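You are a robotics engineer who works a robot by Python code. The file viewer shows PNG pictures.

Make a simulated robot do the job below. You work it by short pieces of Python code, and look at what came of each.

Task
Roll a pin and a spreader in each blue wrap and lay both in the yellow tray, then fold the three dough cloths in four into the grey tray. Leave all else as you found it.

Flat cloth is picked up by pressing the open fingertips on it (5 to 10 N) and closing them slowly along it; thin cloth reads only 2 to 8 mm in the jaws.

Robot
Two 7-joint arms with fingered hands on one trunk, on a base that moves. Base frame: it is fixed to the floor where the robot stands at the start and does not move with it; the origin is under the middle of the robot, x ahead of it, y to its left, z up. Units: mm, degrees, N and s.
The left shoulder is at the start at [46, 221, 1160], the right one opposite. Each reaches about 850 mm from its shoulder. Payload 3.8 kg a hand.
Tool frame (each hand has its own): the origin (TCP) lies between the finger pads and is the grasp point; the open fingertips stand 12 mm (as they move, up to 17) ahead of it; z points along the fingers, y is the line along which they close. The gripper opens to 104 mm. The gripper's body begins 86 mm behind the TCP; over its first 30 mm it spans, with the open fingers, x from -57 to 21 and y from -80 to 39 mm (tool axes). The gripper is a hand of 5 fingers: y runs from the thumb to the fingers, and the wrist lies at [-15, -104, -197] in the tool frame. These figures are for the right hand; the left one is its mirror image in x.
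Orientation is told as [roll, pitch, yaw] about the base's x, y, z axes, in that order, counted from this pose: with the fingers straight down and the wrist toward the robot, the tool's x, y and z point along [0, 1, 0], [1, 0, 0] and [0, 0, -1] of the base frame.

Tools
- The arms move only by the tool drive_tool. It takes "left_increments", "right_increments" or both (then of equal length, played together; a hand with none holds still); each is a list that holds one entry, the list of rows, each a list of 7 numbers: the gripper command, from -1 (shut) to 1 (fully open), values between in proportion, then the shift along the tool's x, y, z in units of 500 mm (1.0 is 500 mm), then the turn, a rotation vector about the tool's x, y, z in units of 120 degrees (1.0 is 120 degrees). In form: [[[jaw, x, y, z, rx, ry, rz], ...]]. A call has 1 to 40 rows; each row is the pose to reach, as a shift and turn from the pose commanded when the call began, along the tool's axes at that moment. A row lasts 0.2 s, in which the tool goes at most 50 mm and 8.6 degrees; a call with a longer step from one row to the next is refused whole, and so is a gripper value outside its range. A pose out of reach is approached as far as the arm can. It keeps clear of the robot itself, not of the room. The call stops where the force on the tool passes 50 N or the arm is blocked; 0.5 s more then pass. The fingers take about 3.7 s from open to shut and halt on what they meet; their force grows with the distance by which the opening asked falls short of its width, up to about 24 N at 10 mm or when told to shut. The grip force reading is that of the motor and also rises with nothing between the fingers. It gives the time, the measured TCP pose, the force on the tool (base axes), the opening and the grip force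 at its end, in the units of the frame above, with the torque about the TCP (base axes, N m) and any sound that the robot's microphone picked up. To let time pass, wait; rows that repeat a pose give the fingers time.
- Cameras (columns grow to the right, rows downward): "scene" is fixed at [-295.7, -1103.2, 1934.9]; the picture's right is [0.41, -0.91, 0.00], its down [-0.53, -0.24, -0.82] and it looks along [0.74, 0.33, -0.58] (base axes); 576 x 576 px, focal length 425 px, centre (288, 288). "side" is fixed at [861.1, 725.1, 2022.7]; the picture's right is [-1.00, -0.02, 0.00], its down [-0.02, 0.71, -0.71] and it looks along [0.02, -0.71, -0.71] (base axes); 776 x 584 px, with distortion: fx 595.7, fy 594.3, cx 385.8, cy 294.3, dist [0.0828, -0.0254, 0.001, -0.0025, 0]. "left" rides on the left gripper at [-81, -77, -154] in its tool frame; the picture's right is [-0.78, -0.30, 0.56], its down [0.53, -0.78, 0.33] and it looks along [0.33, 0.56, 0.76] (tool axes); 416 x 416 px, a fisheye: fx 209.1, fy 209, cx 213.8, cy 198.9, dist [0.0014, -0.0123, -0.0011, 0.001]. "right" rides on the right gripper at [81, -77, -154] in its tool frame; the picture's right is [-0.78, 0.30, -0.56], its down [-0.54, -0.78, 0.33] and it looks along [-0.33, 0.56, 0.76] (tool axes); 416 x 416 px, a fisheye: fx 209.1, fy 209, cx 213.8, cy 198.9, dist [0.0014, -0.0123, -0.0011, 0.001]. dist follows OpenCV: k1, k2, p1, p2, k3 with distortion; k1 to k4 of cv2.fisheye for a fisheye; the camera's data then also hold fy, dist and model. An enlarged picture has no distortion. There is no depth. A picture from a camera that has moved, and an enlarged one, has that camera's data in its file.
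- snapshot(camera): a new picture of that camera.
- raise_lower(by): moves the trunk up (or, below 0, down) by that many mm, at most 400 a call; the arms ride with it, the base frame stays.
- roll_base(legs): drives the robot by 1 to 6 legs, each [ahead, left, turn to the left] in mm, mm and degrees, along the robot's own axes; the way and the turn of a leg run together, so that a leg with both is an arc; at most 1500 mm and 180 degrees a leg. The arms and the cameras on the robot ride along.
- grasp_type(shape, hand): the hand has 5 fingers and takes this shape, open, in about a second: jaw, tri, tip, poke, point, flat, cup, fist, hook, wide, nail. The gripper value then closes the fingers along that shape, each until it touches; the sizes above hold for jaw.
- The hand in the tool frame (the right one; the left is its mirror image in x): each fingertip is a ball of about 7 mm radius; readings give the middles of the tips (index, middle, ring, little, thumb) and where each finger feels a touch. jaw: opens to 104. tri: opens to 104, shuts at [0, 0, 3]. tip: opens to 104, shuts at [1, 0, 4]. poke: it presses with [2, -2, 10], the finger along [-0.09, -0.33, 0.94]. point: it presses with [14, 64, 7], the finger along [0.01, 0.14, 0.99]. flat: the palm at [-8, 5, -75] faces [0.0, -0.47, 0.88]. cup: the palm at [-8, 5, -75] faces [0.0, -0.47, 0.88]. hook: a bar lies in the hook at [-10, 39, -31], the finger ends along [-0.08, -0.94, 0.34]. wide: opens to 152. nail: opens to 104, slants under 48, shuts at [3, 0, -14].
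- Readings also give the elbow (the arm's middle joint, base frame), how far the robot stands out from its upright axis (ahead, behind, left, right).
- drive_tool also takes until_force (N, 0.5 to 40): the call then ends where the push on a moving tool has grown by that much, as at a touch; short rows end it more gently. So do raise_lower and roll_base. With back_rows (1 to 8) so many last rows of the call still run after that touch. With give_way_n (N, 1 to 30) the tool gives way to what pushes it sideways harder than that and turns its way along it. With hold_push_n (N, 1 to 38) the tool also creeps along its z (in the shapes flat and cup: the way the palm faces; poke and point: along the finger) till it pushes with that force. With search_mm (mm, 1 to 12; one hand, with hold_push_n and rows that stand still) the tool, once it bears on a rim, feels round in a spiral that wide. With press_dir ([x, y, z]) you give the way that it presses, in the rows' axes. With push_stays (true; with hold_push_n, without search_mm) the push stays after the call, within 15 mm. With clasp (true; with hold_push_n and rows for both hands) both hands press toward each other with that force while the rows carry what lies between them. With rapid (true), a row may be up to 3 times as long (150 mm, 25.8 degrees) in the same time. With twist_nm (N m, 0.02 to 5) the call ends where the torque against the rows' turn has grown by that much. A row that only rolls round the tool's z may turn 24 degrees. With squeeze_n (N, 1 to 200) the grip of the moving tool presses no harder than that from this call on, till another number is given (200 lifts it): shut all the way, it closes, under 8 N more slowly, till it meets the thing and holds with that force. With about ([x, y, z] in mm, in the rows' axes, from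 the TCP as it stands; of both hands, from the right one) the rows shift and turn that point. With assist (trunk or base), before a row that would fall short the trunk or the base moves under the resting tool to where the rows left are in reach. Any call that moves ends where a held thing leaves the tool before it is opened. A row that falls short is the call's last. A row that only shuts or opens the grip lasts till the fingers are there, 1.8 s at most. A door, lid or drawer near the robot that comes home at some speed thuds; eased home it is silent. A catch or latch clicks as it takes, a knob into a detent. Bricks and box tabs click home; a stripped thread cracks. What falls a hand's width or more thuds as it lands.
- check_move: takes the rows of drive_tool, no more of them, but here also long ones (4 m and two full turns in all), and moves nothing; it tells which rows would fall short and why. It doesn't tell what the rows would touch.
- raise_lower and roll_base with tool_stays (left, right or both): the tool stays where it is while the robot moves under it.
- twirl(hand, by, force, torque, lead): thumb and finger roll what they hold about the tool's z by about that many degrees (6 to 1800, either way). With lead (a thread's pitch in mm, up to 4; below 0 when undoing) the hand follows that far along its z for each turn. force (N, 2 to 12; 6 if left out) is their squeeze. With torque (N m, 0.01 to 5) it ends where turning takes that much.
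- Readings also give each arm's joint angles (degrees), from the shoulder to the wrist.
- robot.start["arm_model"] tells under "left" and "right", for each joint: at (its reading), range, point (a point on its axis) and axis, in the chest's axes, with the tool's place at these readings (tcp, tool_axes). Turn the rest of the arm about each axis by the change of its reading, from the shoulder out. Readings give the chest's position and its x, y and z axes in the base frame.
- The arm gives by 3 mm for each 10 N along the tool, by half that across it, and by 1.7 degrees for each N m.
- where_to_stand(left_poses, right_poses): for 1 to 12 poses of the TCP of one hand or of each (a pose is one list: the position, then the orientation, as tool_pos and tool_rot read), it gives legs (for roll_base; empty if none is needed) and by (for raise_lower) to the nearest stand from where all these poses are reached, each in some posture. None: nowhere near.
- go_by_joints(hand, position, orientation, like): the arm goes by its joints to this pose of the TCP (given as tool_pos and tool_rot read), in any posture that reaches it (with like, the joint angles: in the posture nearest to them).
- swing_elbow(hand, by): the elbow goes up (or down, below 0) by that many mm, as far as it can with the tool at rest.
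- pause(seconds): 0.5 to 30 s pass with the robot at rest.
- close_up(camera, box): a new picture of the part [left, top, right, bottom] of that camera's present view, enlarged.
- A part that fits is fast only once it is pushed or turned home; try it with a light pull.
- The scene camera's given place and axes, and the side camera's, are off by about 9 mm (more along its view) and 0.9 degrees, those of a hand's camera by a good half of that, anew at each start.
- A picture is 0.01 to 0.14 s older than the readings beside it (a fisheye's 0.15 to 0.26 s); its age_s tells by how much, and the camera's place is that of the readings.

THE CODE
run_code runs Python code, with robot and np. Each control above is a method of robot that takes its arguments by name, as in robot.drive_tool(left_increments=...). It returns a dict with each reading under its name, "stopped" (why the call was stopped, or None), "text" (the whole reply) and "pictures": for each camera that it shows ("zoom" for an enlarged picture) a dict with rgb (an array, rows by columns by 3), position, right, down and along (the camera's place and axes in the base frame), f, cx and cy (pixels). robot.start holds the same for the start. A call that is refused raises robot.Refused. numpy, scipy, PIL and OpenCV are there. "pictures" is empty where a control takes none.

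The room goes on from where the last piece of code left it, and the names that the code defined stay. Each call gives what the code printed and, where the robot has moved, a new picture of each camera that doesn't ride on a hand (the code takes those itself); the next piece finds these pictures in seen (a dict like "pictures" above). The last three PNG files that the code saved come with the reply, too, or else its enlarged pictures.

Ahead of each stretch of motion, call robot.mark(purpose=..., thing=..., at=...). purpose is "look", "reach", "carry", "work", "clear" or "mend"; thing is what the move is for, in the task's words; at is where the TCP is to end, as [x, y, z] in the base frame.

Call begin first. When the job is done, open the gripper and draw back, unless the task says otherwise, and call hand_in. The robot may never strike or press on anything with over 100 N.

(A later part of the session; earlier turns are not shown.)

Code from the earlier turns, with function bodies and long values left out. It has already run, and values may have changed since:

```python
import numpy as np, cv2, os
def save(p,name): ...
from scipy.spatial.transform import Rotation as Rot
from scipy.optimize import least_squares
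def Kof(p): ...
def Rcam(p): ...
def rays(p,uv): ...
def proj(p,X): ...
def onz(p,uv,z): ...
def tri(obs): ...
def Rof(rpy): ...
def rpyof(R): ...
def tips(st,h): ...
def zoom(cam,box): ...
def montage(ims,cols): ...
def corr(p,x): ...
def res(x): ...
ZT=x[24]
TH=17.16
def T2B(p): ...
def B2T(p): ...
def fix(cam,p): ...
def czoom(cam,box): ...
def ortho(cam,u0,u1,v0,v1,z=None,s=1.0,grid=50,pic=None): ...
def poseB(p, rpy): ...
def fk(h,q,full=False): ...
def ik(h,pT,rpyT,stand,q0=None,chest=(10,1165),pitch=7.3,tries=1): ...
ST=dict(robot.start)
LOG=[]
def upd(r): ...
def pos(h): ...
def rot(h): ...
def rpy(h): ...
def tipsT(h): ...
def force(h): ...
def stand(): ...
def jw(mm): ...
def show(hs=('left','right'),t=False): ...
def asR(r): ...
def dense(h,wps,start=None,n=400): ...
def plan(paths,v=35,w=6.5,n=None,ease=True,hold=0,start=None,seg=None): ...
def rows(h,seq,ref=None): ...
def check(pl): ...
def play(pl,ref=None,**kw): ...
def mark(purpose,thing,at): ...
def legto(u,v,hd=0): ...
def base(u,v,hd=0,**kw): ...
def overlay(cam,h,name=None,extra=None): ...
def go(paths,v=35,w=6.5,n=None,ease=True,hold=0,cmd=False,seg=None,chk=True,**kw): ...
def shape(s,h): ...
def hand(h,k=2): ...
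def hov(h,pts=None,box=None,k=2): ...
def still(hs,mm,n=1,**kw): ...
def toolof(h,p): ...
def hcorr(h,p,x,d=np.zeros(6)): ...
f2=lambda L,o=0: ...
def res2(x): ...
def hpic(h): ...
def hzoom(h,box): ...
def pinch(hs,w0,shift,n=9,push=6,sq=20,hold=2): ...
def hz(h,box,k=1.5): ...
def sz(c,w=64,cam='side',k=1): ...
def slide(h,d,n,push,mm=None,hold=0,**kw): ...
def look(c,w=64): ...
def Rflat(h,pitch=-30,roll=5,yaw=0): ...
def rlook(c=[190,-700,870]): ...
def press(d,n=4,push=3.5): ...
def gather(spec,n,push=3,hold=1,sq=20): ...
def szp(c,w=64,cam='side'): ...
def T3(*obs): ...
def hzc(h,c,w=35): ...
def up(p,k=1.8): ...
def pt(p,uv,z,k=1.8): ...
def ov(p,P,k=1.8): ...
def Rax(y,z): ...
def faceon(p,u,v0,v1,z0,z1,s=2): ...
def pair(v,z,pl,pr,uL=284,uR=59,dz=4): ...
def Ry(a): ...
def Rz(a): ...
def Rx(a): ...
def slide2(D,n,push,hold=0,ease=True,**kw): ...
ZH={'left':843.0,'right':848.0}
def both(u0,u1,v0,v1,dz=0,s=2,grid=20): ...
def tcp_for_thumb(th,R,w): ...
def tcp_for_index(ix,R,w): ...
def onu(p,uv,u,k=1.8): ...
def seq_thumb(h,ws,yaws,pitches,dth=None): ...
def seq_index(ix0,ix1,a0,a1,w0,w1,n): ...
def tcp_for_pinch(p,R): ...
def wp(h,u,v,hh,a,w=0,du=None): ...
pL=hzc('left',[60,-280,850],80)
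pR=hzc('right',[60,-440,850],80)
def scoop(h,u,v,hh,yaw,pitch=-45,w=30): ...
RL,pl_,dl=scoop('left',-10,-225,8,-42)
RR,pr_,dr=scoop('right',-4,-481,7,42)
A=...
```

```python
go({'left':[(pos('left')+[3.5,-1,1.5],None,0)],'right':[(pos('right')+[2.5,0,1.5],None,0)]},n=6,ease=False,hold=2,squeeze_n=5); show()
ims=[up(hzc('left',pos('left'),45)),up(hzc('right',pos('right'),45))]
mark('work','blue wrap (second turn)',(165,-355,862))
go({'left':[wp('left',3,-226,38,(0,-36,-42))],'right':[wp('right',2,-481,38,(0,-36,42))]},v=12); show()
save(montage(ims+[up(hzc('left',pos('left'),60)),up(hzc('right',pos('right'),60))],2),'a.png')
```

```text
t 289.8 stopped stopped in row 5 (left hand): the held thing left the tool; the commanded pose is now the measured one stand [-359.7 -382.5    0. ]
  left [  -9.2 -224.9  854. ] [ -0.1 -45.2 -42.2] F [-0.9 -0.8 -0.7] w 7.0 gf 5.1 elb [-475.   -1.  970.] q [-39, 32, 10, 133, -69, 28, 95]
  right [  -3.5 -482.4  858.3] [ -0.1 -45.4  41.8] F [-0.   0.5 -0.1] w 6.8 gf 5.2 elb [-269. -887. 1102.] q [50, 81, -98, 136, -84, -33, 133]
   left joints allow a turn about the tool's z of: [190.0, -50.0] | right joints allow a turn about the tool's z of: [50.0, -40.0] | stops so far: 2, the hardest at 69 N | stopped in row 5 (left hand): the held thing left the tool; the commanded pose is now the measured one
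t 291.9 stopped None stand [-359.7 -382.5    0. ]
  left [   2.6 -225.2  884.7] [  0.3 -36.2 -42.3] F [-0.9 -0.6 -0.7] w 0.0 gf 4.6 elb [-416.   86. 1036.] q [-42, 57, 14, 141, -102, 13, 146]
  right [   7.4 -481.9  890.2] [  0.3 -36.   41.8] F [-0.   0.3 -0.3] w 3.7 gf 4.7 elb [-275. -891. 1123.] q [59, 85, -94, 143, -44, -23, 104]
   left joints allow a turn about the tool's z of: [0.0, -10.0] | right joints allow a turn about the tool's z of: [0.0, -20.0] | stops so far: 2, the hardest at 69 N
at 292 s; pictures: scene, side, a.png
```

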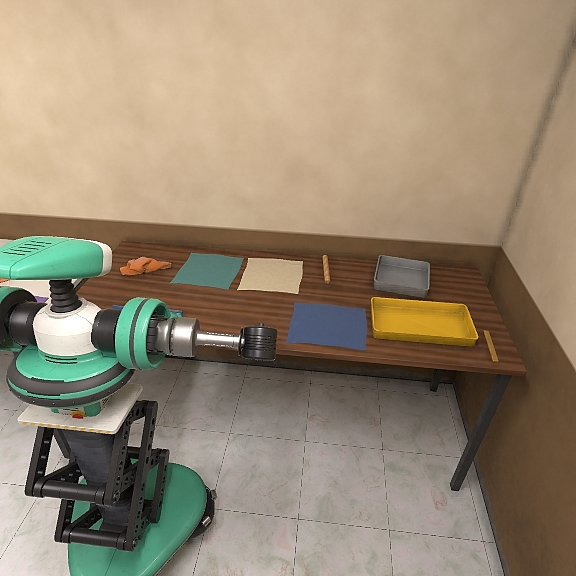

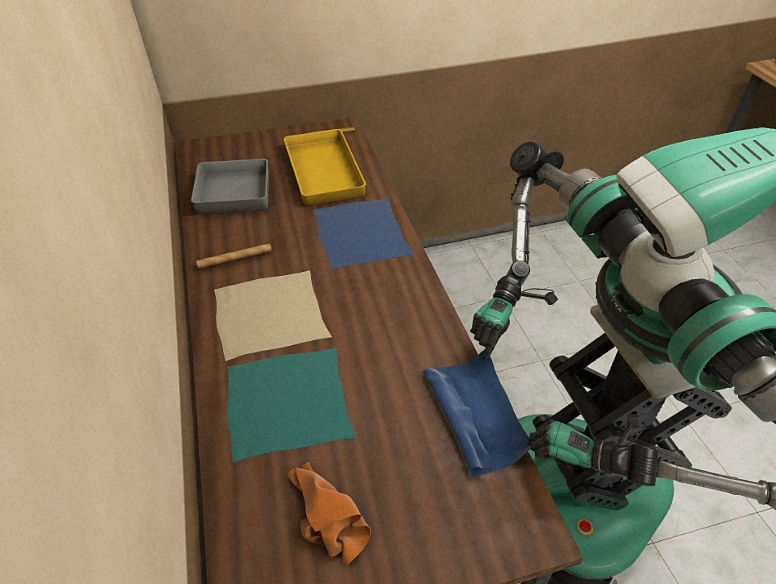

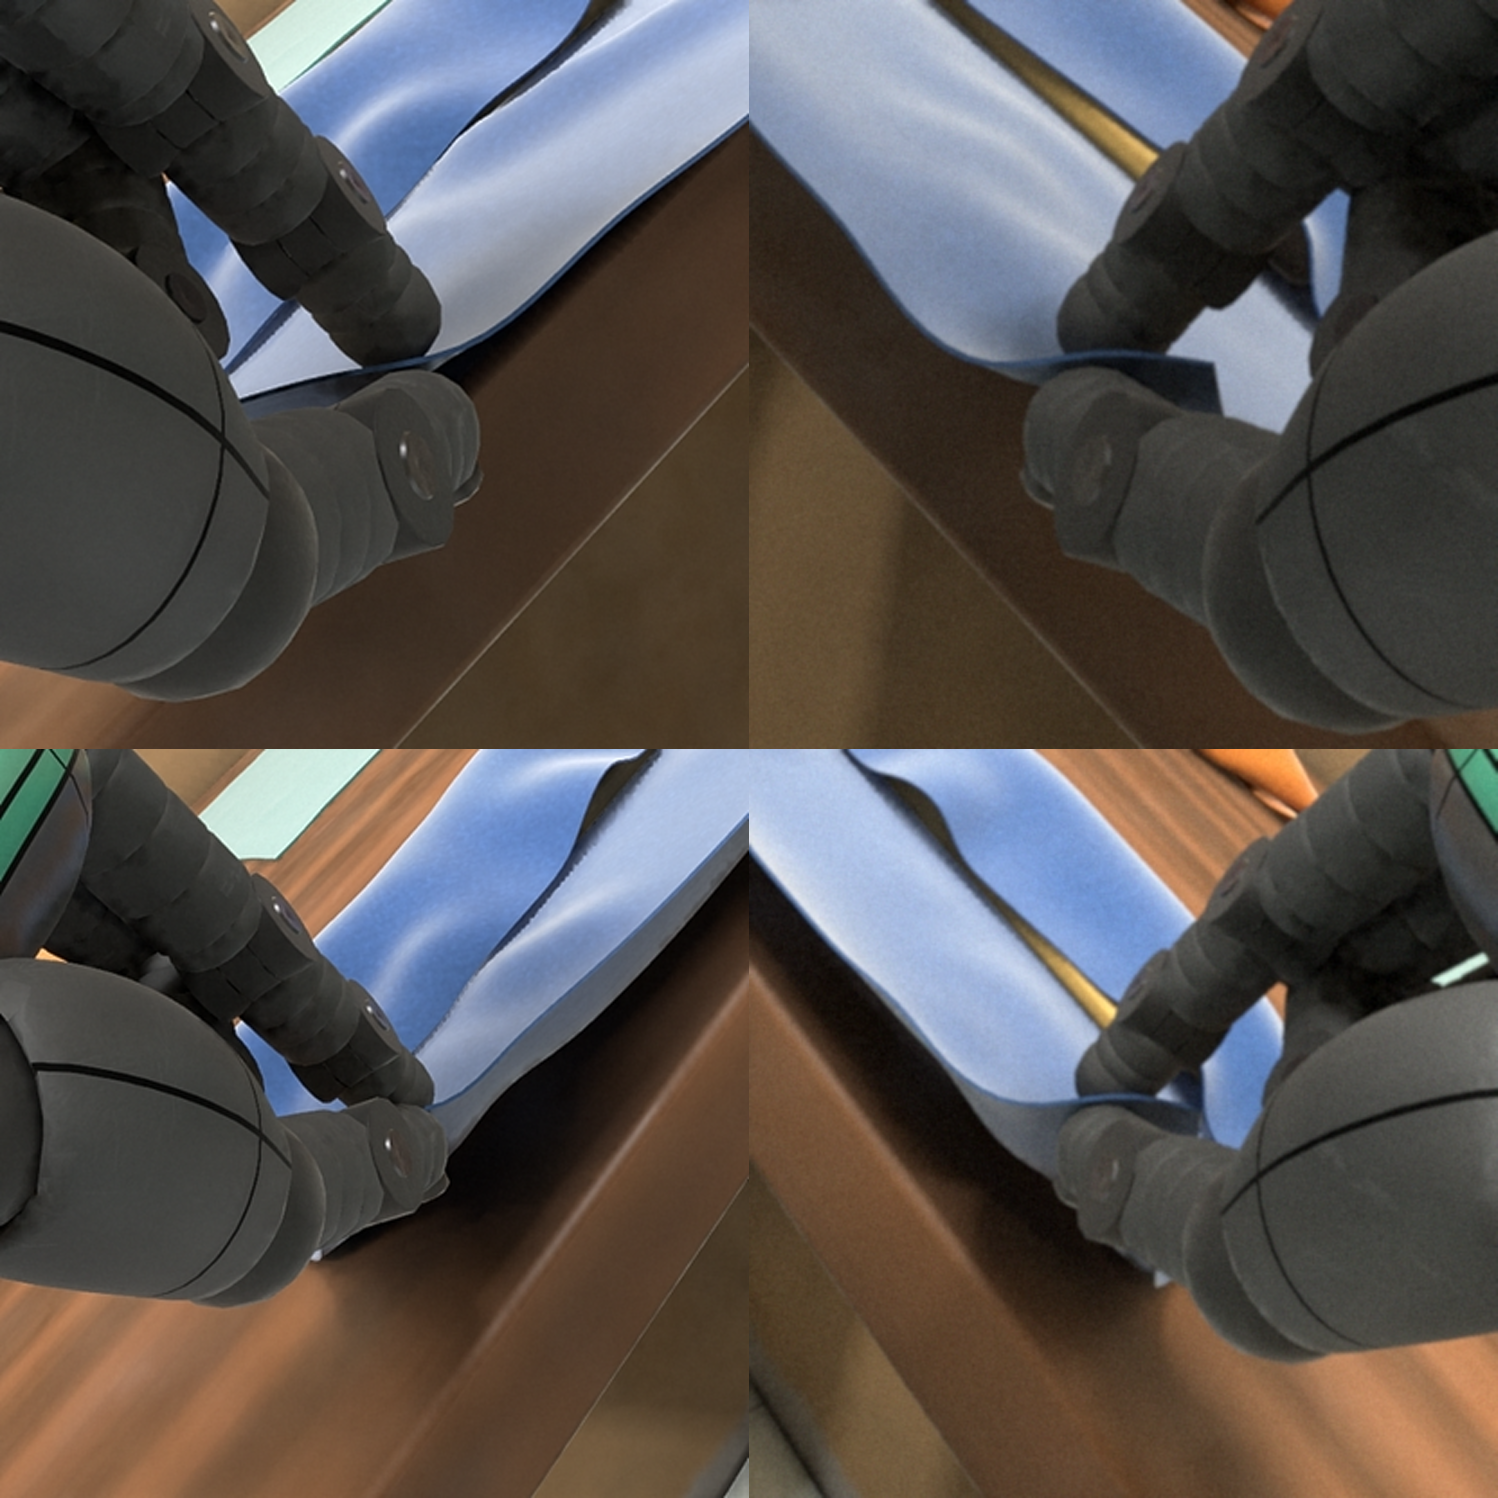

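```python
R0L=Rof((0,-45,-42)); R0R=Rof((0,-45,42))
prof=[(35,83,28),(90,104,50),(145,92,70),(181,58,85),(191,18,92)]
A={'left':[wp('left',u,-226,hh,Ry(t)@R0L) for u,hh,t in prof],'right':[wp('right',u,-482,hh+1,Ry(t)@R0R) for u,hh,t in prof]}
print(check(plan(A,v=20,w=5)))
```

```text
left hand would fall short: row 11, 12, 13, 14, 15, 16, 17, 18, 19, 20 (row 11: joint 6, 7 at its end (1 is at the shoulder); short by 6.0 mm and 3.0 degrees; another posture of the arm reaches the last pose; with assist the robot looks for a place from which the rows are in reach)
left fingertips at the last pose, as now bent (base frame): [[745.0, 85.0, 858.0], [771.0, 134.0, 885.0], [769.0, 151.0, 879.0], [768.0, 163.0, 874.0], [738.0, 89.0, 863.0]]
right fingertips at the last pose, as now bent (base frame): [[828.0, -149.0, 864.0], [876.0, -177.0, 893.0], [884.0, -192.0, 887.0], [890.0, -202.0, 882.0], [823.0, -159.0, 871.0]]
at 294 s; pictures: scene, side
```

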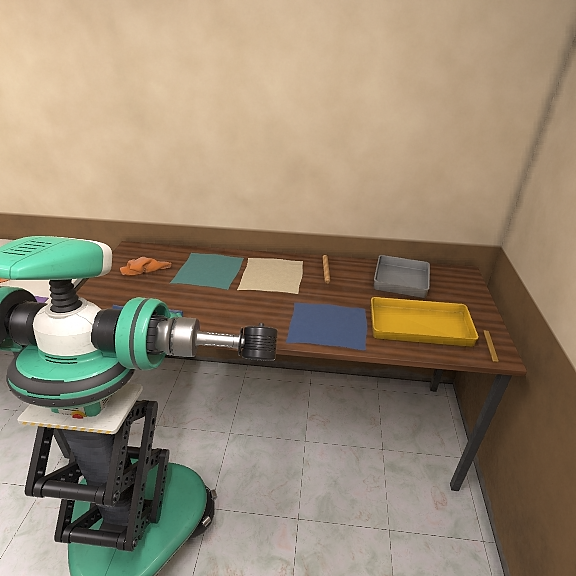

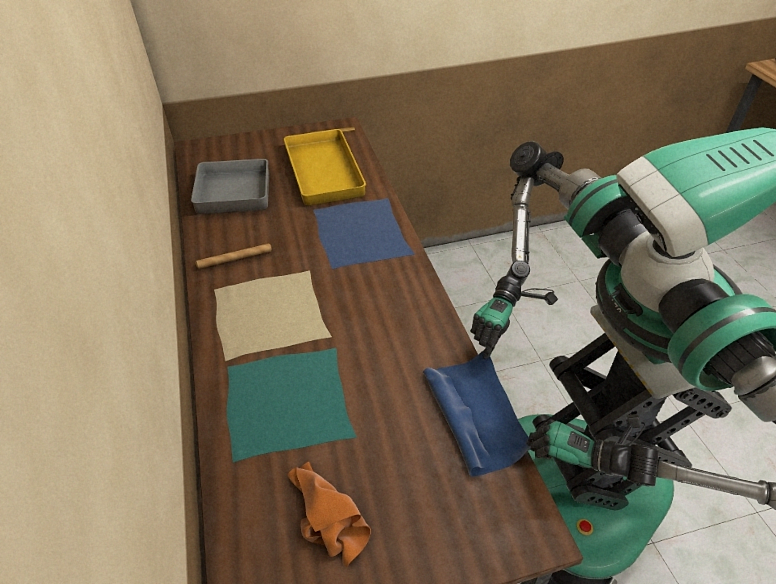

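```python
UH=[(35,83),(90,104),(145,92),(181,58),(191,18)]
def mk(ts,yl=(0,0,0,0,0)):
    return {'left':[wp('left',u,-226,hh,Ry(t)@Rof((0,-45,-42+y))) for (u,hh),t,y in zip(UH,ts,yl)],'right':[wp('right',u,-482,hh+1,Ry(t)@Rof((0,-45,42-y))) for (u,hh),t,y in zip(UH,ts,yl)]}
for ts,yl in [((12,25,55,80,90),(0,0,0,0,0)),((15,35,60,80,90),(10,18,18,12,8)),((25,45,65,80,90),(12,20,20,15,10)),((9,15,45,75,88),(8,15,15,12,8)),((28,50,65,75,80),(0,0,0,0,0))]:
    print(ts,yl,check(plan(mk(ts,yl),v=20,w=5)).split('\n')[0][:200])
```

```text
(12, 25, 55, 80, 90) (0, 0, 0, 0, 0) left hand would fall short: row 16, 17, 18 (row 16: joint 6, 7 at its end (1 is at the shoulder); short by 3.0 mm and 3.0 degrees; another posture of the arm reaches the last pose; with assist the rob
(15, 35, 60, 80, 90) (10, 18, 18, 12, 8) left hand would fall short: row 3, 4, 14, 15, 16, 17, 18, 19, 20, 21 (row 3: joint 4 at its end (1 is at the shoulder); short by 7.0 mm and 2.0 degrees; another posture of the arm reaches the last pos
(25, 45, 65, 80, 90) (12, 20, 20, 15, 10) left hand would fall short: row 3, 4, 5, 6, 12, 13, 14, 15, 16, 17, 18, 19, 20, 21 (row 3: joint 4 at its end (1 is at the shoulder); short by 4.0 mm and 1.0 degrees; another posture of the arm reache
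(9, 15, 45, 75, 88) (8, 15, 15, 12, 8) left hand would fall short: row 19 (row 19: joint 5, 6, 7 at its end (1 is at the shoulder); short by 3.0 mm and 3.0 degrees; another posture of the arm reaches the last pose; with assist the robot lo
(28, 50, 65, 75, 80) (0, 0, 0, 0, 0) left hand would fall short: row 12, 13, 14, 15 (row 12: joint 6, 7 at its end (1 is at the shoulder); short by 17.0 mm and 5.0 degrees; another posture of the arm reaches the last pose; with assist th
at 294 s; pictures: scene, side
```

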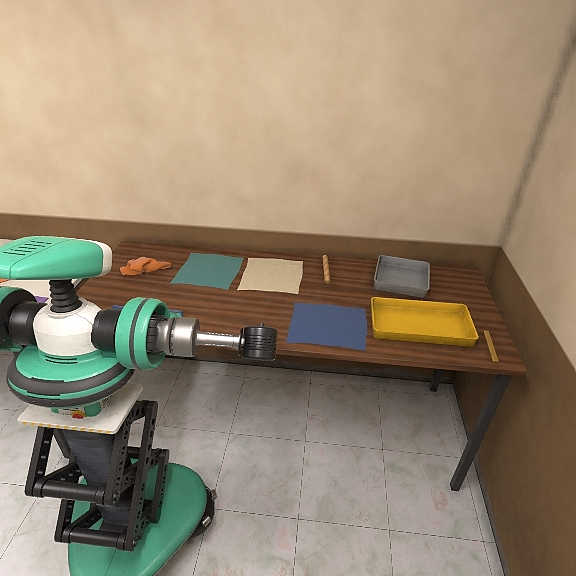

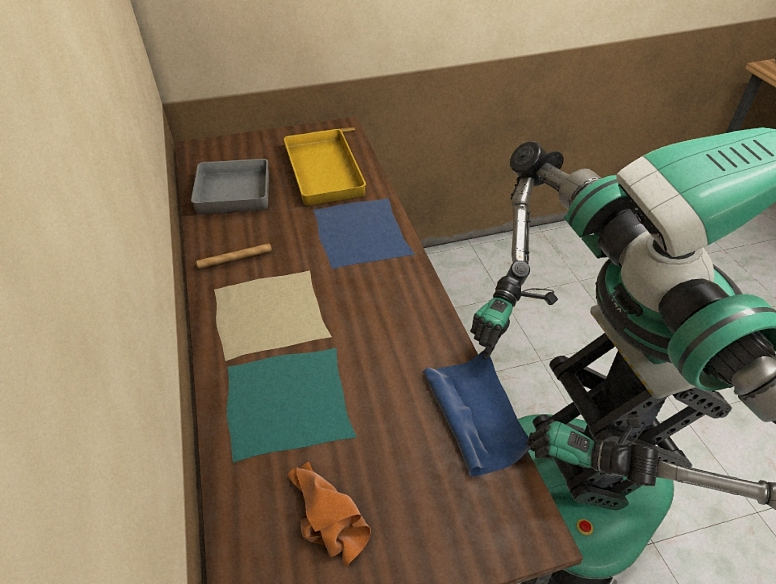

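```python
for ts,yl in [((9,15,42,68,76),(0,0,0,0,0)),((9,15,45,72,82),(8,15,15,12,8)),((9,12,40,70,84),(4,8,8,4,0)),((9,9,30,62,84),(8,20,25,20,10))]:
    print(ts,yl,check(plan(mk(ts,yl),v=20,w=5)).split('\n')[0][:200])
# swivel simulation
s=stand(); Rb=Rz(s[2]); Rc=Rb@Ry(7.3); pc=np.array([s[0],s[1],0])+Rb@np.array([10,0,1165])
q=np.array(ST['left_joint angles'],float); P0,R0=fk('left',q)
for dz in range(10,150,15):
    def f(qq):
        P,R=fk('left',qq); el=pc+Rc@fk('left',qq,True)[2][3]
        return np.r_[P-P0,200*Rot.from_matrix(R@R0.T).as_rotvec(),el[2]-(1036+dz),0.01*(qq-q)]
    q=least_squares(f,q).x; print(dz,q.round(0),(pc+Rc@fk('left',q,True)[2][3]).round(0))
```

```text
(9, 15, 42, 68, 76) (0, 0, 0, 0, 0) every row is in reach
(9, 15, 45, 72, 82) (8, 15, 15, 12, 8) right hand would fall short: row 2, 3, 4 (row 2: joint 4 at its end (1 is at the shoulder); short by 8.0 mm and 1.0 degrees; another posture of the arm reaches the last pose; with assist the robot loo
(9, 12, 40, 70, 84) (4, 8, 8, 4, 0) every row is in reach
(9, 9, 30, 62, 84) (8, 20, 25, 20, 10) left hand would fall short: row 5, 17, 18, 19, 20 (row 5: joint 4 at its end (1 is at the shoulder); short by 19.0 mm and 4.0 degrees; another posture of the arm reaches the last pose; with assist the
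10 [ -43.   59.   14.  141. -103.   11.  148.] [-402.   93. 1046.]
25 [ -45.   63.   15.  141. -107.    7.  154.] [-392.  103. 1061.]
40 [ -48.   67.   17.  141. -120.    4.  170.] [-381.  111. 1076.]
55 [ -51.   71.   19.  141. -189.    2.  240.] [-369.  118. 1091.]
70 [ -56.   75.   23.  141. -244.    4.  297.] [-357.  123. 1106.]
85 [ -64.   78.   29.  141. -254.    8.  309.] [-344.  128. 1121.]
100 [ -77.   82.   42.  141. -258.   12.  315.] [-331.  130. 1136.]
115 [-105.   84.   69.  141. -259.   15.  318.] [-317.  132. 1151.]
130 [-147.   84.  110.  141. -259.   19.  320.] [-302.  132. 1166.]
145 [-177.   82.  138.  141. -259.   23.  322.] [-287.  131. 1181.]
at 294 s; pictures: scene, side
```

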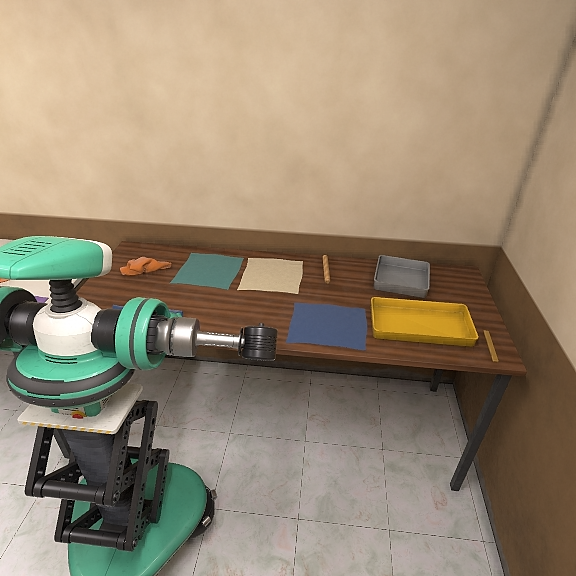

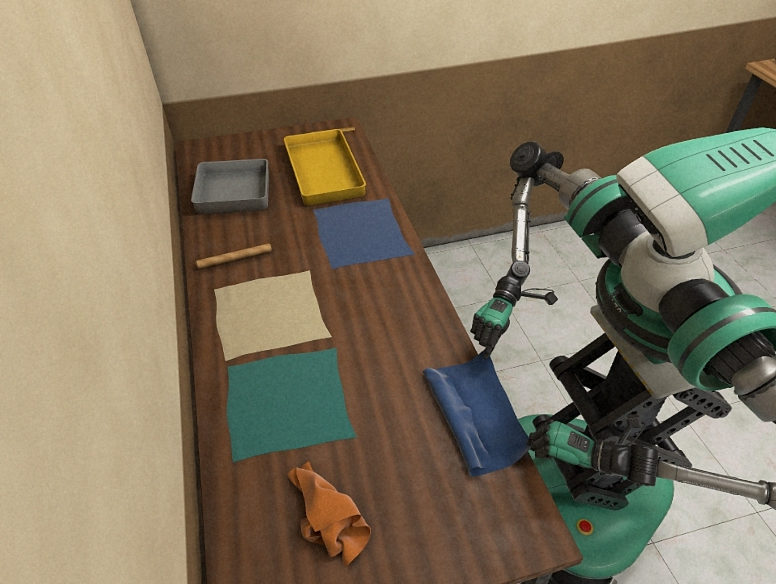

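```python
go(mk((9,12,40,70,84),(4,8,8,4,0)),v=18,w=4.5); show(t=True)
save(montage([up(hzc('left',[170,-260,855],60)),up(hzc('right',[170,-450,855],60)),sz([140,-360,850],80),ortho('side',0,260,-560,-170,z=ZT+12,s=2,grid=50)],2),'a.png')
```

```text
t 300.0 stopped None stand [-359.7 -382.5    0. ]
  left [ 193.7 -224.3  861.5] [-48.3  27.  -31.9] F [-0.2 -1.1  0.8] w 0.0 gf 5.1 elb [ -76. -144.  994.] q [57, 2, 16, 50, -150, 110, 172]
    tips [[194.6, -229.7, 857.2], [229.6, -189.7, 891.0], [233.5, -173.5, 884.6], [236.8, -160.7, 881.2], [187.0, -223.2, 862.3]]
  right [ 202.  -483.9  868.7] [47.9 26.6 31.7] F [0.4 1.  0. ] w 2.4 gf 5.1 elb [ -57. -724. 1102.] q [85, 30, -93, 51, 130, -69, 3]
    tips [[204.7, -477.6, 863.7], [237.6, -518.7, 897.7], [241.2, -534.9, 892.4], [244.7, -547.4, 887.8], [195.6, -486.5, 870.2]]
   left joints allow a turn about the tool's z of: [30.0, 0.0] | right joints allow a turn about the tool's z of: [70.0, -30.0] | stops so far: 2, the hardest at 69 N
at 301 s; pictures: scene, side, a.png
```

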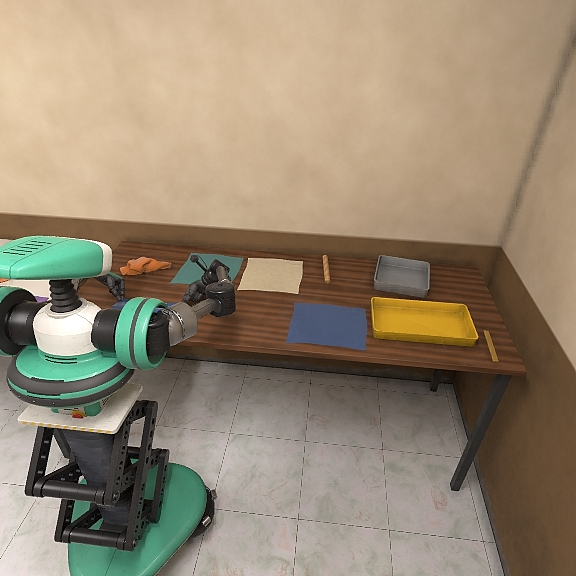

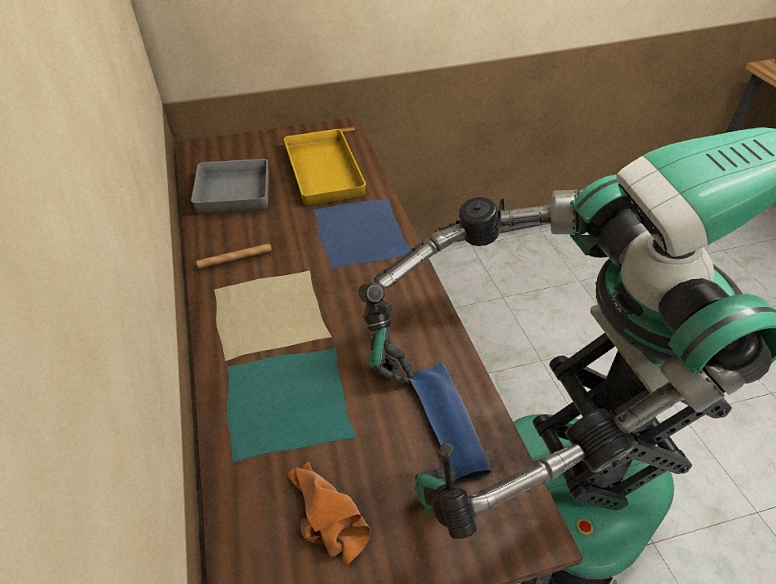

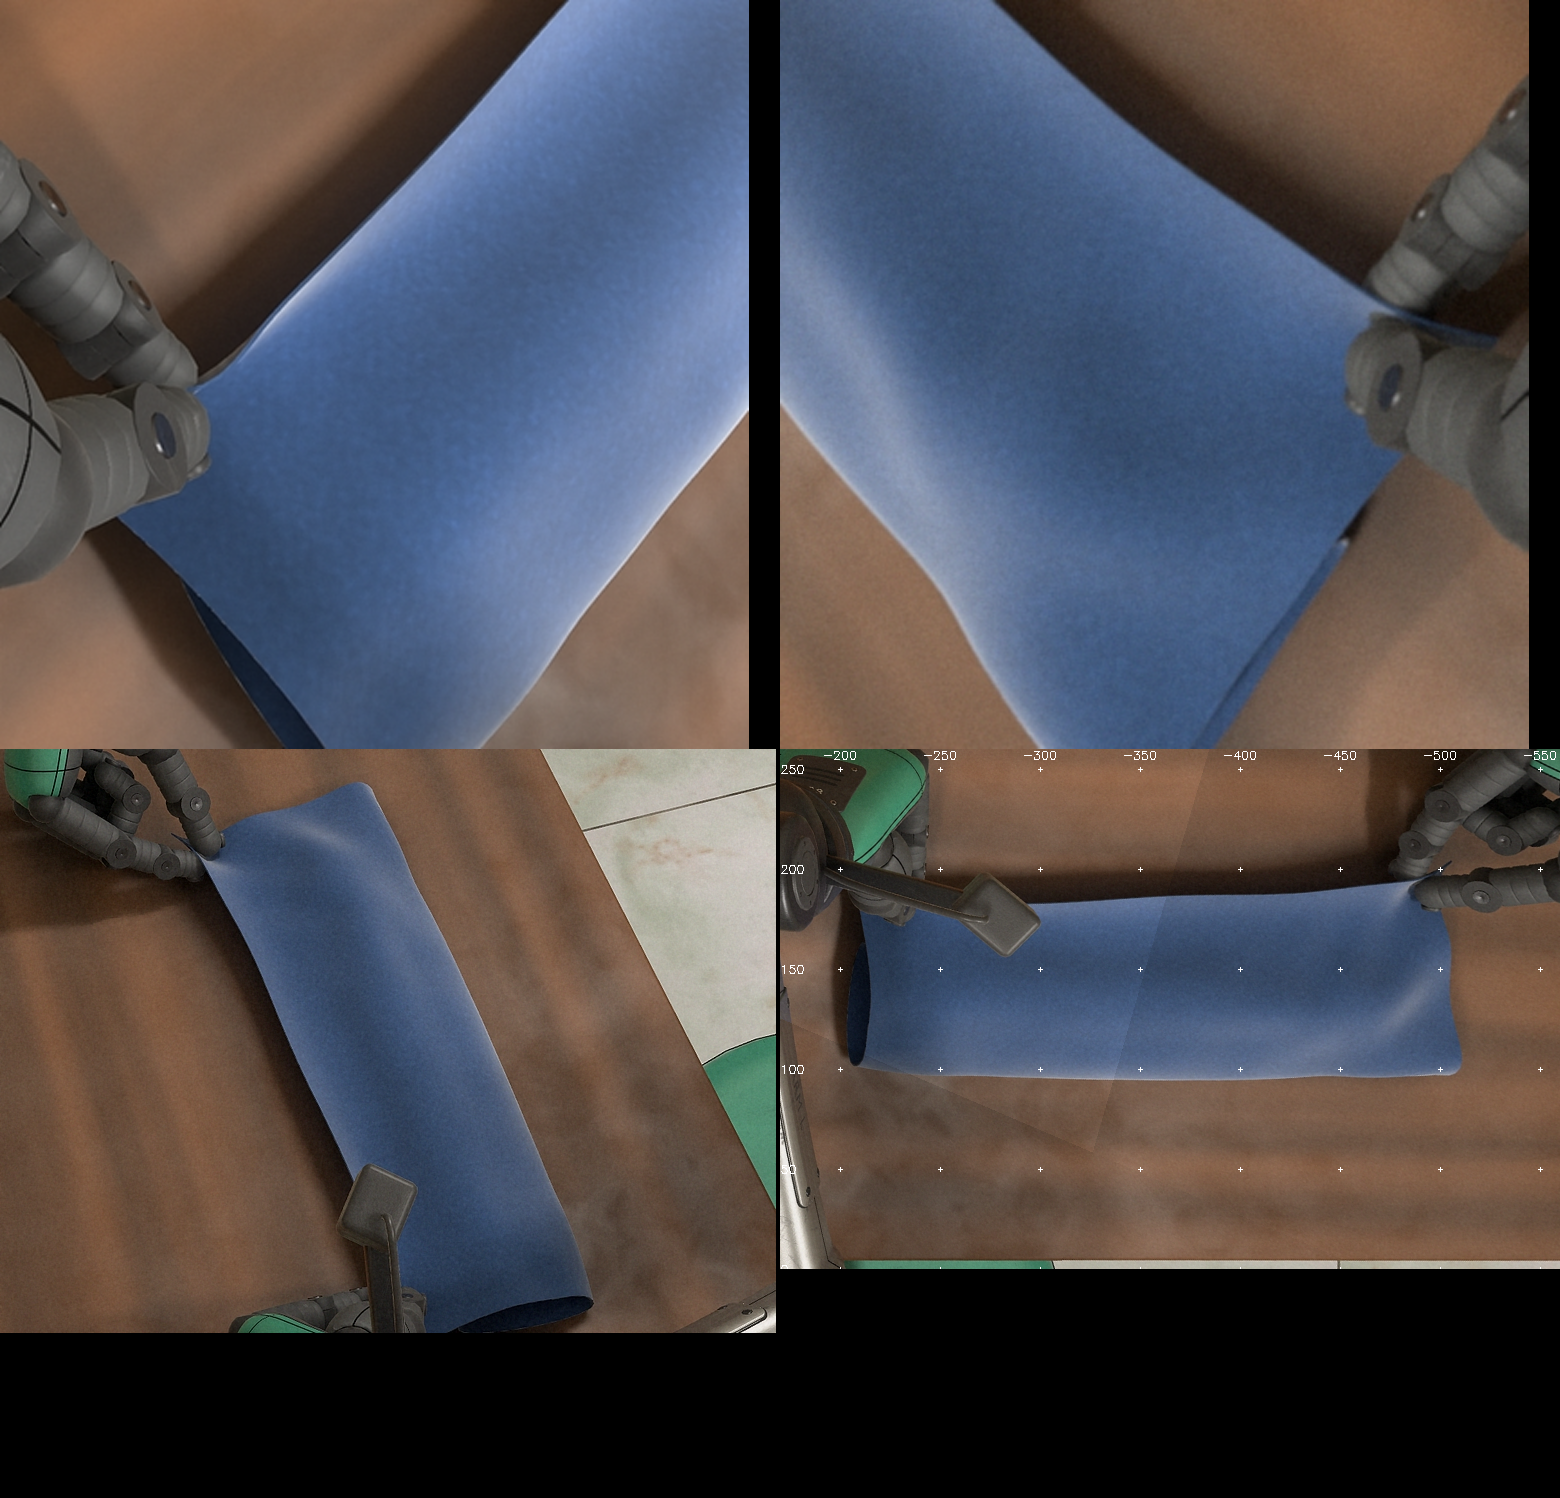

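```python
A={'left':[wp('left',211,-226,17,Ry(78)@R0L)],'right':[wp('right',211,-482,18,Ry(80)@R0R)]}
go(A,v=6); show(t=True)
save(montage([sz([150,-360,850],80),ortho('side',0,260,-560,-170,z=ZT+12,s=2,grid=50),sz([130,-215,855],40)],2),'a.png')
```

```text
t 303.4 stopped None stand [-359.7 -382.5    0. ]
  left [ 213.5 -224.9  861.4] [-44.9  21.4 -30.6] F [-0.3 -0.5  0.2] w 0.0 gf 4.8 elb [ -77. -123.  995.] q [57, 7, 6, 49, -138, 102, 172]
    tips [[214.9, -230.3, 857.3], [246.0, -190.2, 894.6], [250.6, -174.1, 888.6], [254.2, -161.2, 885.5], [206.7, -223.8, 861.4]]
  right [ 220.7 -482.3  867.9] [46.  23.4 30.9] F [0.4 0.7 0.2] w 2.4 gf 5.0 elb [ -51. -714. 1100.] q [85, 28, -92, 46, 130, -68, -1]
    tips [[223.8, -475.9, 863.1], [254.4, -517.1, 899.0], [258.3, -533.3, 893.8], [262.1, -545.8, 889.4], [214.3, -484.9, 869.0]]
   left joints allow a turn about the tool's z of: [20.0, 0.0] | right joints allow a turn about the tool's z of: [70.0, -20.0] | stops so far: 2, the hardest at 69 N
at 304 s; pictures: scene, side, a.png
```

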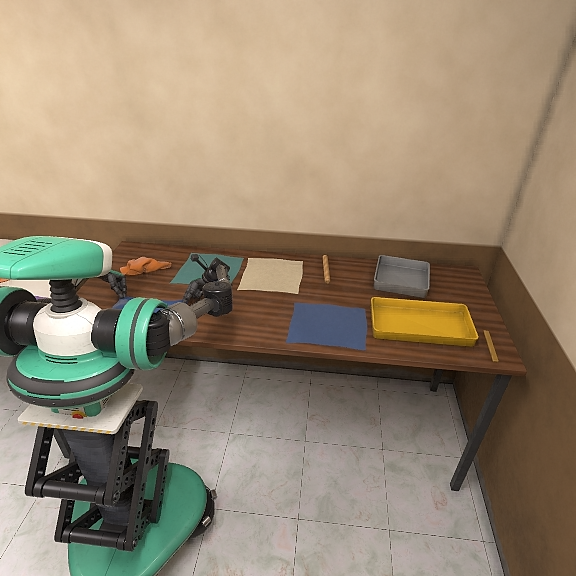

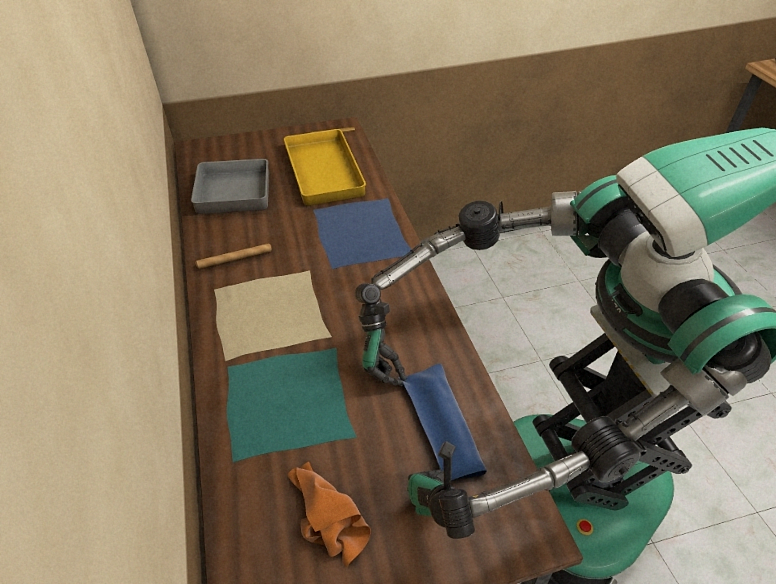

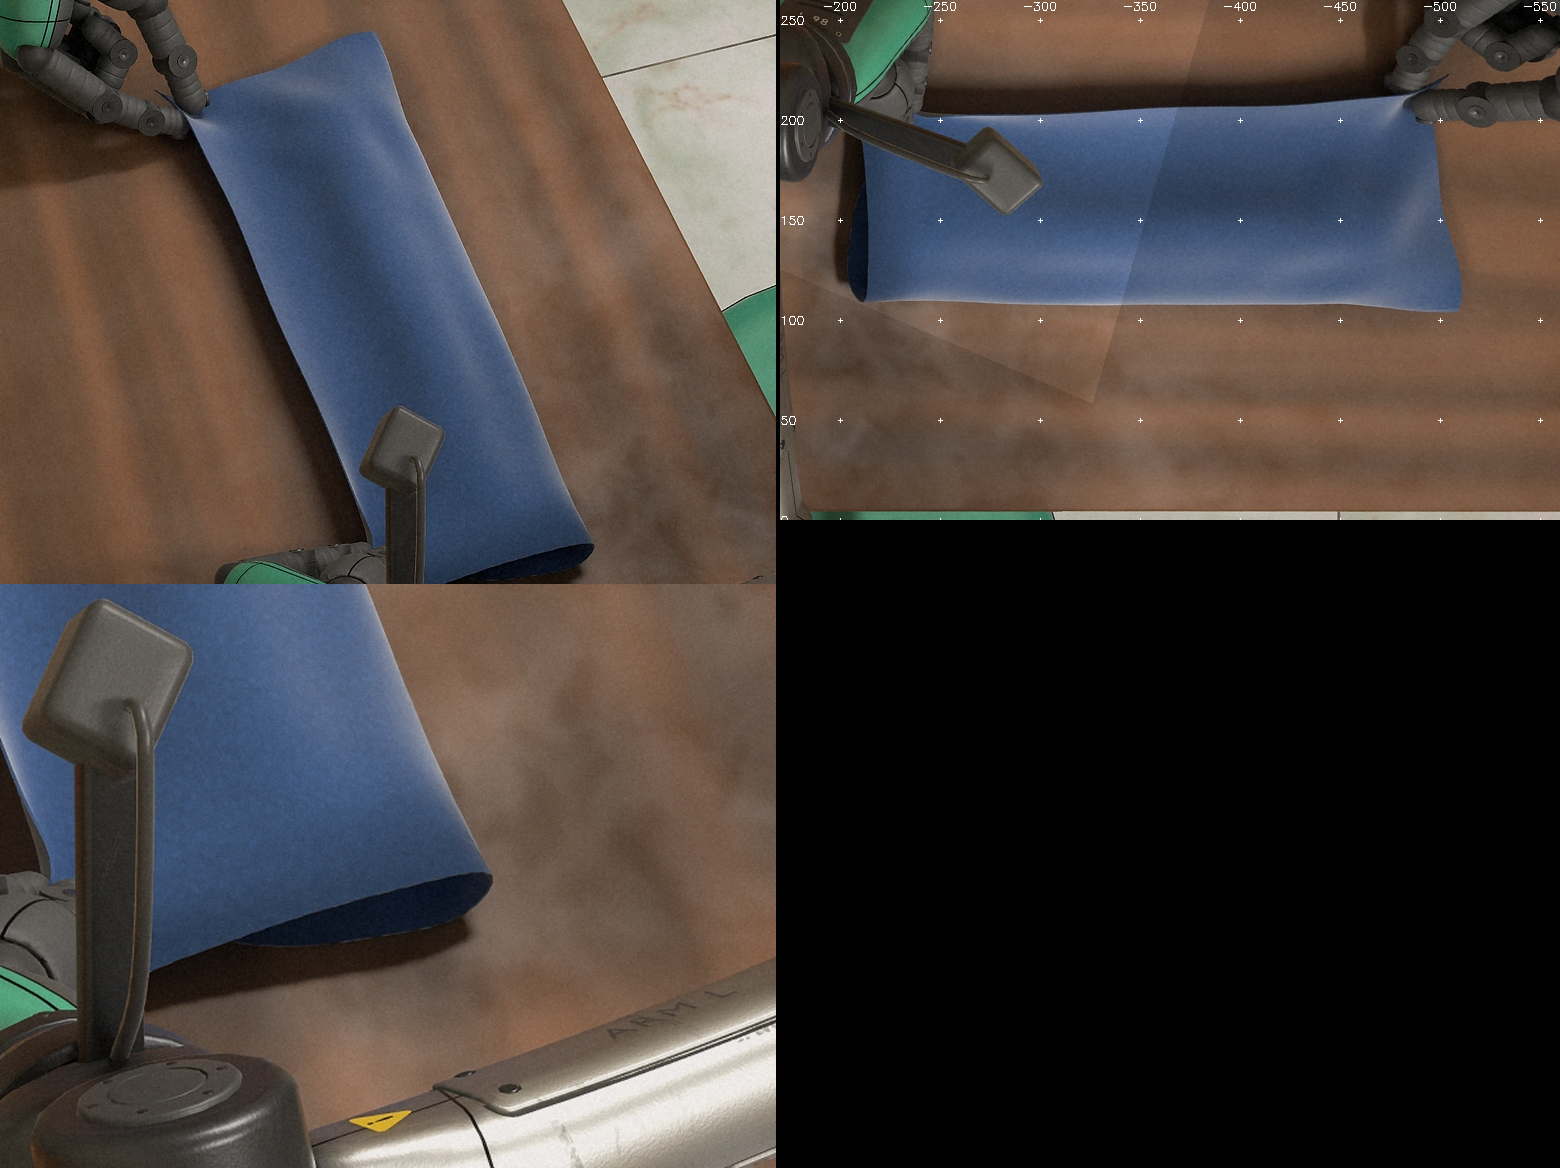

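```python
mark('clear','blue wrap (second turn)',(240,-190,900))
go({'left':[wp('left',213,-225,17,Ry(78)@R0L,16)],'right':[wp('right',213,-483,18,Ry(80)@R0R,16)]},n=4,ease=False)
go({'left':[wp('left',226,-205,26,Ry(70)@R0L,20),wp('left',222,-170,70,Ry(45)@R0L,24)],'right':[wp('right',228,-502,28,Ry(74)@R0R,22),wp('right',215,-490,75,(25,15,18),40)]},v=20); show()
save(montage([sz([150,-360,850],80),ortho('side',0,260,-560,-170,z=ZT+12,s=2,grid=50),sz([140,-215,855],40),up(hzc('left',[150,-230,855],50))],2),'a.png')
```

```text
t 307.4 stopped None stand [-359.7 -382.5    0. ]
  left [ 223.9 -169.2  916.3] [-28.5  -7.5 -28.4] F [-0.4 -0.4 -0.1] w 22.9 gf 0.0 elb [-132.  -89.  944.] q [42, 13, 10, 81, -127, 93, 160]
  right [ 225.  -490.9  925.4] [24.7 15.4 17.8] F [0.4 0.3 0.1] w 39.4 gf 0.0 elb [ -76. -770. 1170.] q [102, 40, -103, 78, 109, -53, 24]
   left joints allow a turn about the tool's z of: [60.0, -20.0] | right joints allow a turn about the tool's z of: [100.0, -70.0] | stops so far: 2, the hardest at 69 N
at 307 s; pictures: scene, side, a.png
```

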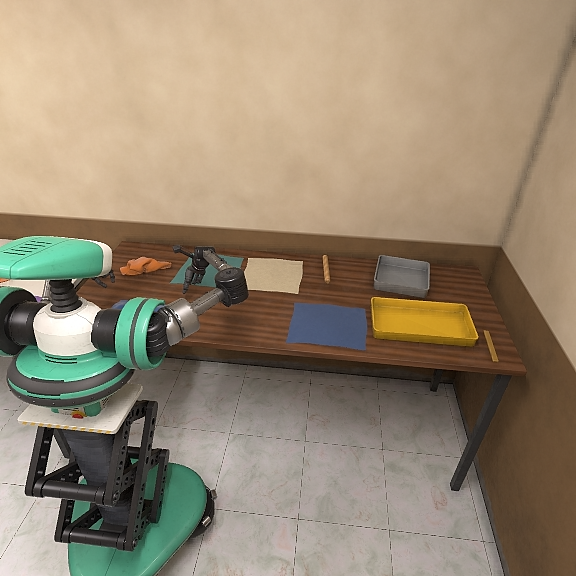

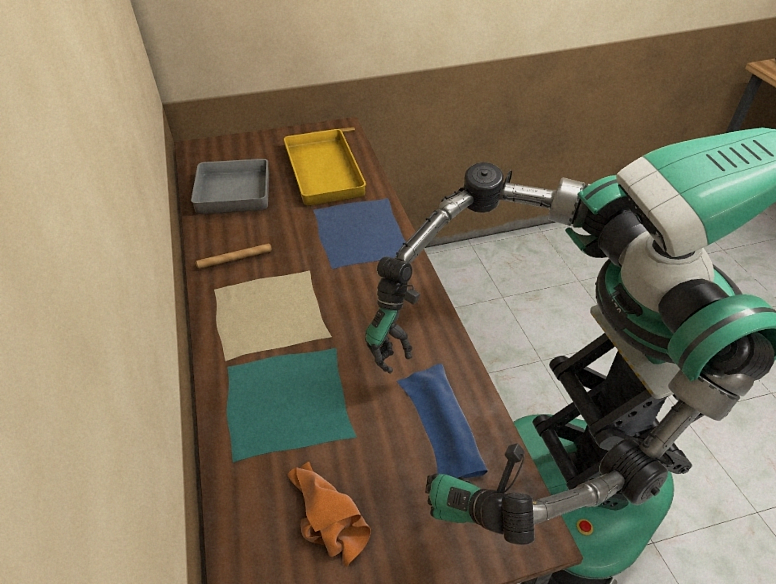

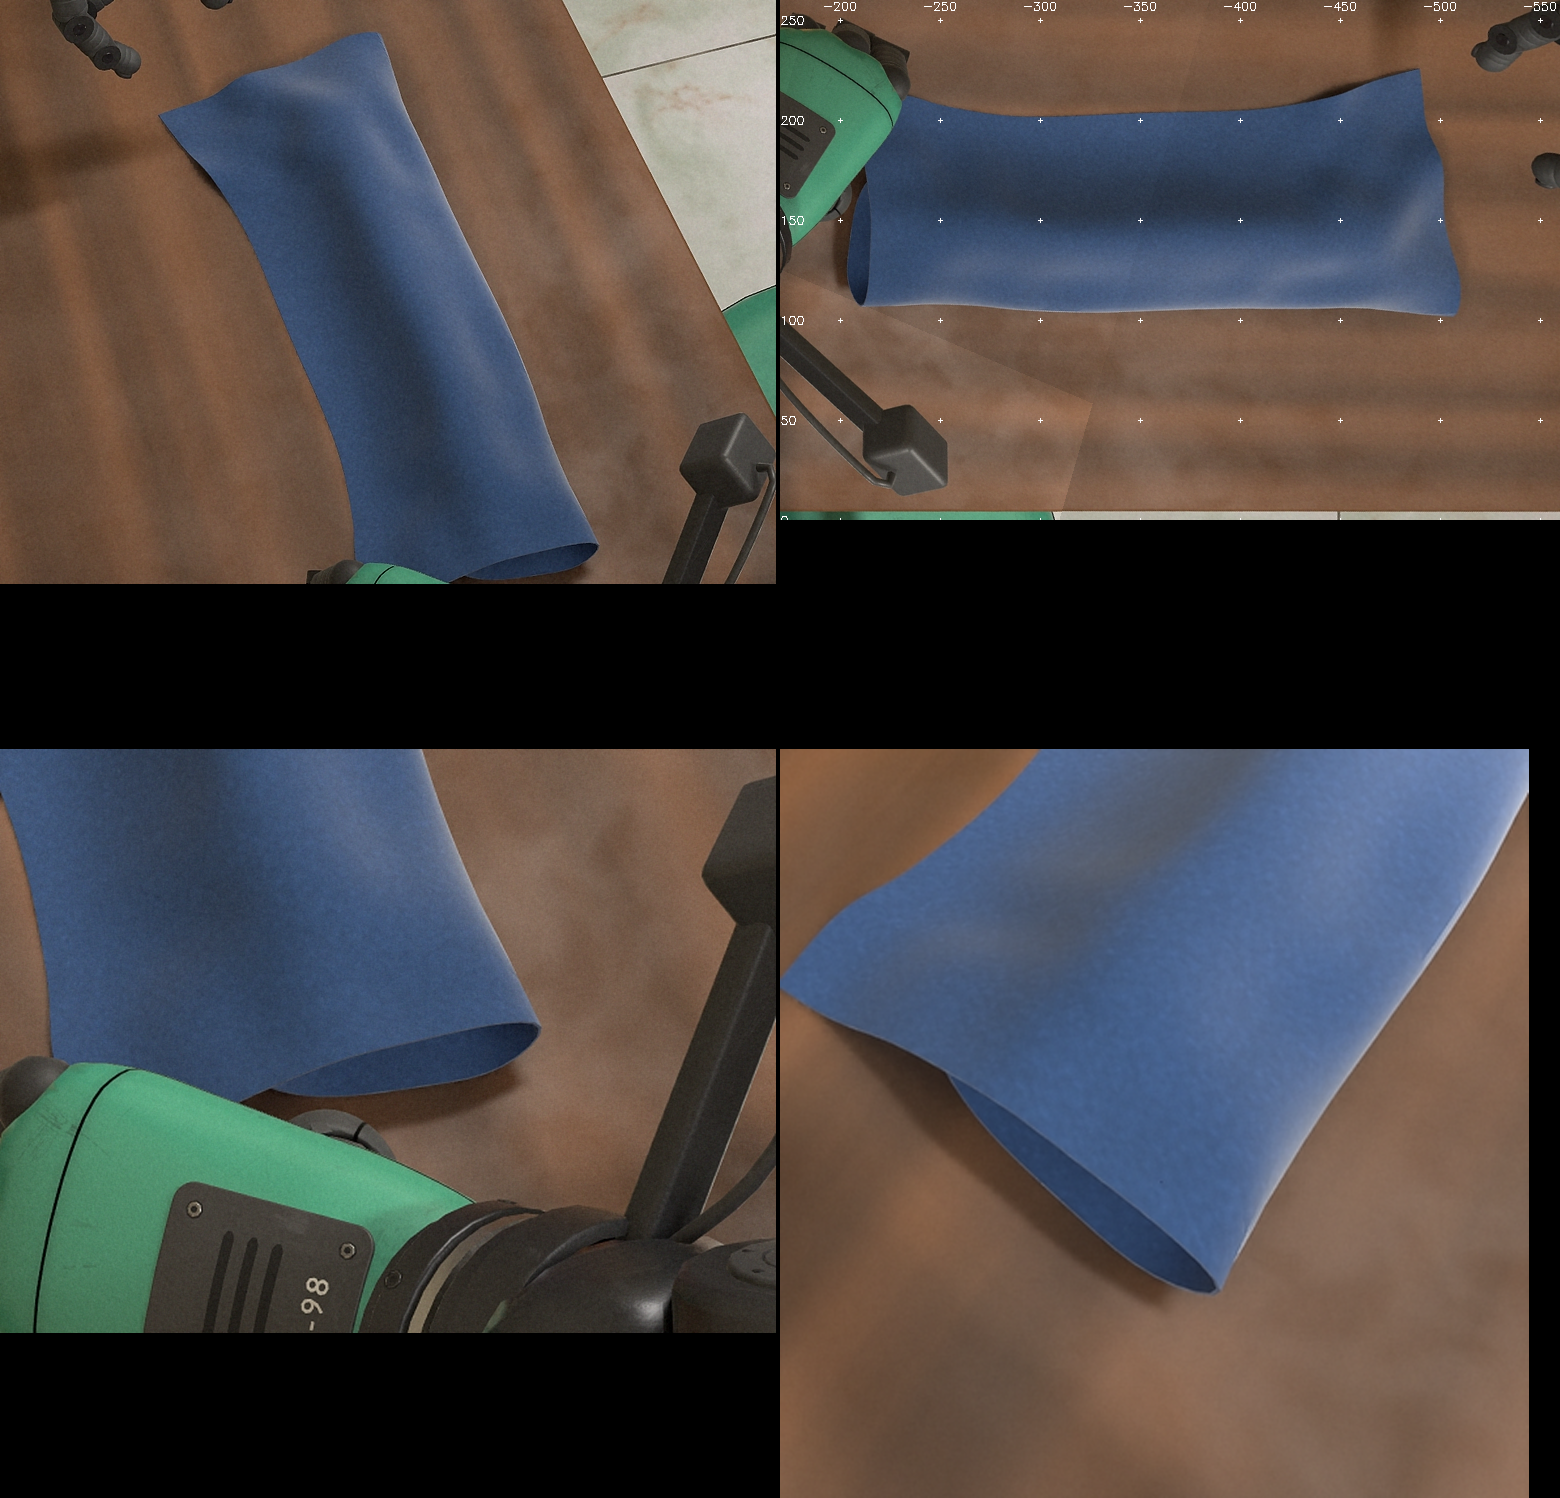

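```python
def gbj(h,p,a,like):
    Rb=Rz(TH if TH>1 else np.degrees(TH))@asR(a); R0=Rof((0,0,0)); e=Rot.from_matrix(Rb@R0.T).as_euler('xyz',degrees=True)
    r=upd(robot.go_by_joints(hand=h,position=[float(x) for x in T2B(p)],orientation=[float(x) for x in e],like=[float(x) for x in like])); LOG.append(r['text']); return r
print(TH)
mark('clear','blue wrap',(110,-130,1020))
shape('jaw','right')
go({'left':[((170,-140,1020),(-15,-15,-30),24)],'right':[((156,-353,912),(0,12,0),58)]},v=25)
gbj('left',(150,-130,1020),(0,-15,-35),[58,48,-48,100,70,-70,0]); show(t=True)
save(montage([ortho('right',60,260,-520,-190,z=ZH['right']+25,s=2.5,grid=20,pic=hpic('right')),overlay('side','right')],2),'a.png')
```

```text
17.16
t 315.4 stopped None stand [-359.7 -382.5    0. ]
  left [ 149.8 -130.1 1019.9] [ -0.  -15.  -34.9] F [-0.  -0.1 -0.6] w 22.9 gf 0.1 elb [-250.  119. 1107.] q [42, 76, -25, 117, 86, -52, -2]
    tips [[165.2, -141.1, 1020.5], [141.5, -114.7, 1064.7], [146.9, -97.1, 1071.5], [149.8, -86.4, 1077.4], [134.8, -120.4, 1012.0]]
  right [ 156.1 -352.9  912.4] [ 0.  11.8 -0.3] F [0.3 0.2 0.1] w 59.8 gf 0.0 elb [ -38. -649. 1236.] q [115, 14, -116, 92, 81, -63, 81]
    tips [[190.3, -346.6, 901.1], [190.2, -364.1, 901.4], [192.3, -379.9, 904.3], [195.7, -396.2, 915.7], [118.4, -352.3, 917.3]]
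   stops so far: 2, the hardest at 69 N
at 315 s; pictures: scene, side, a.png
```

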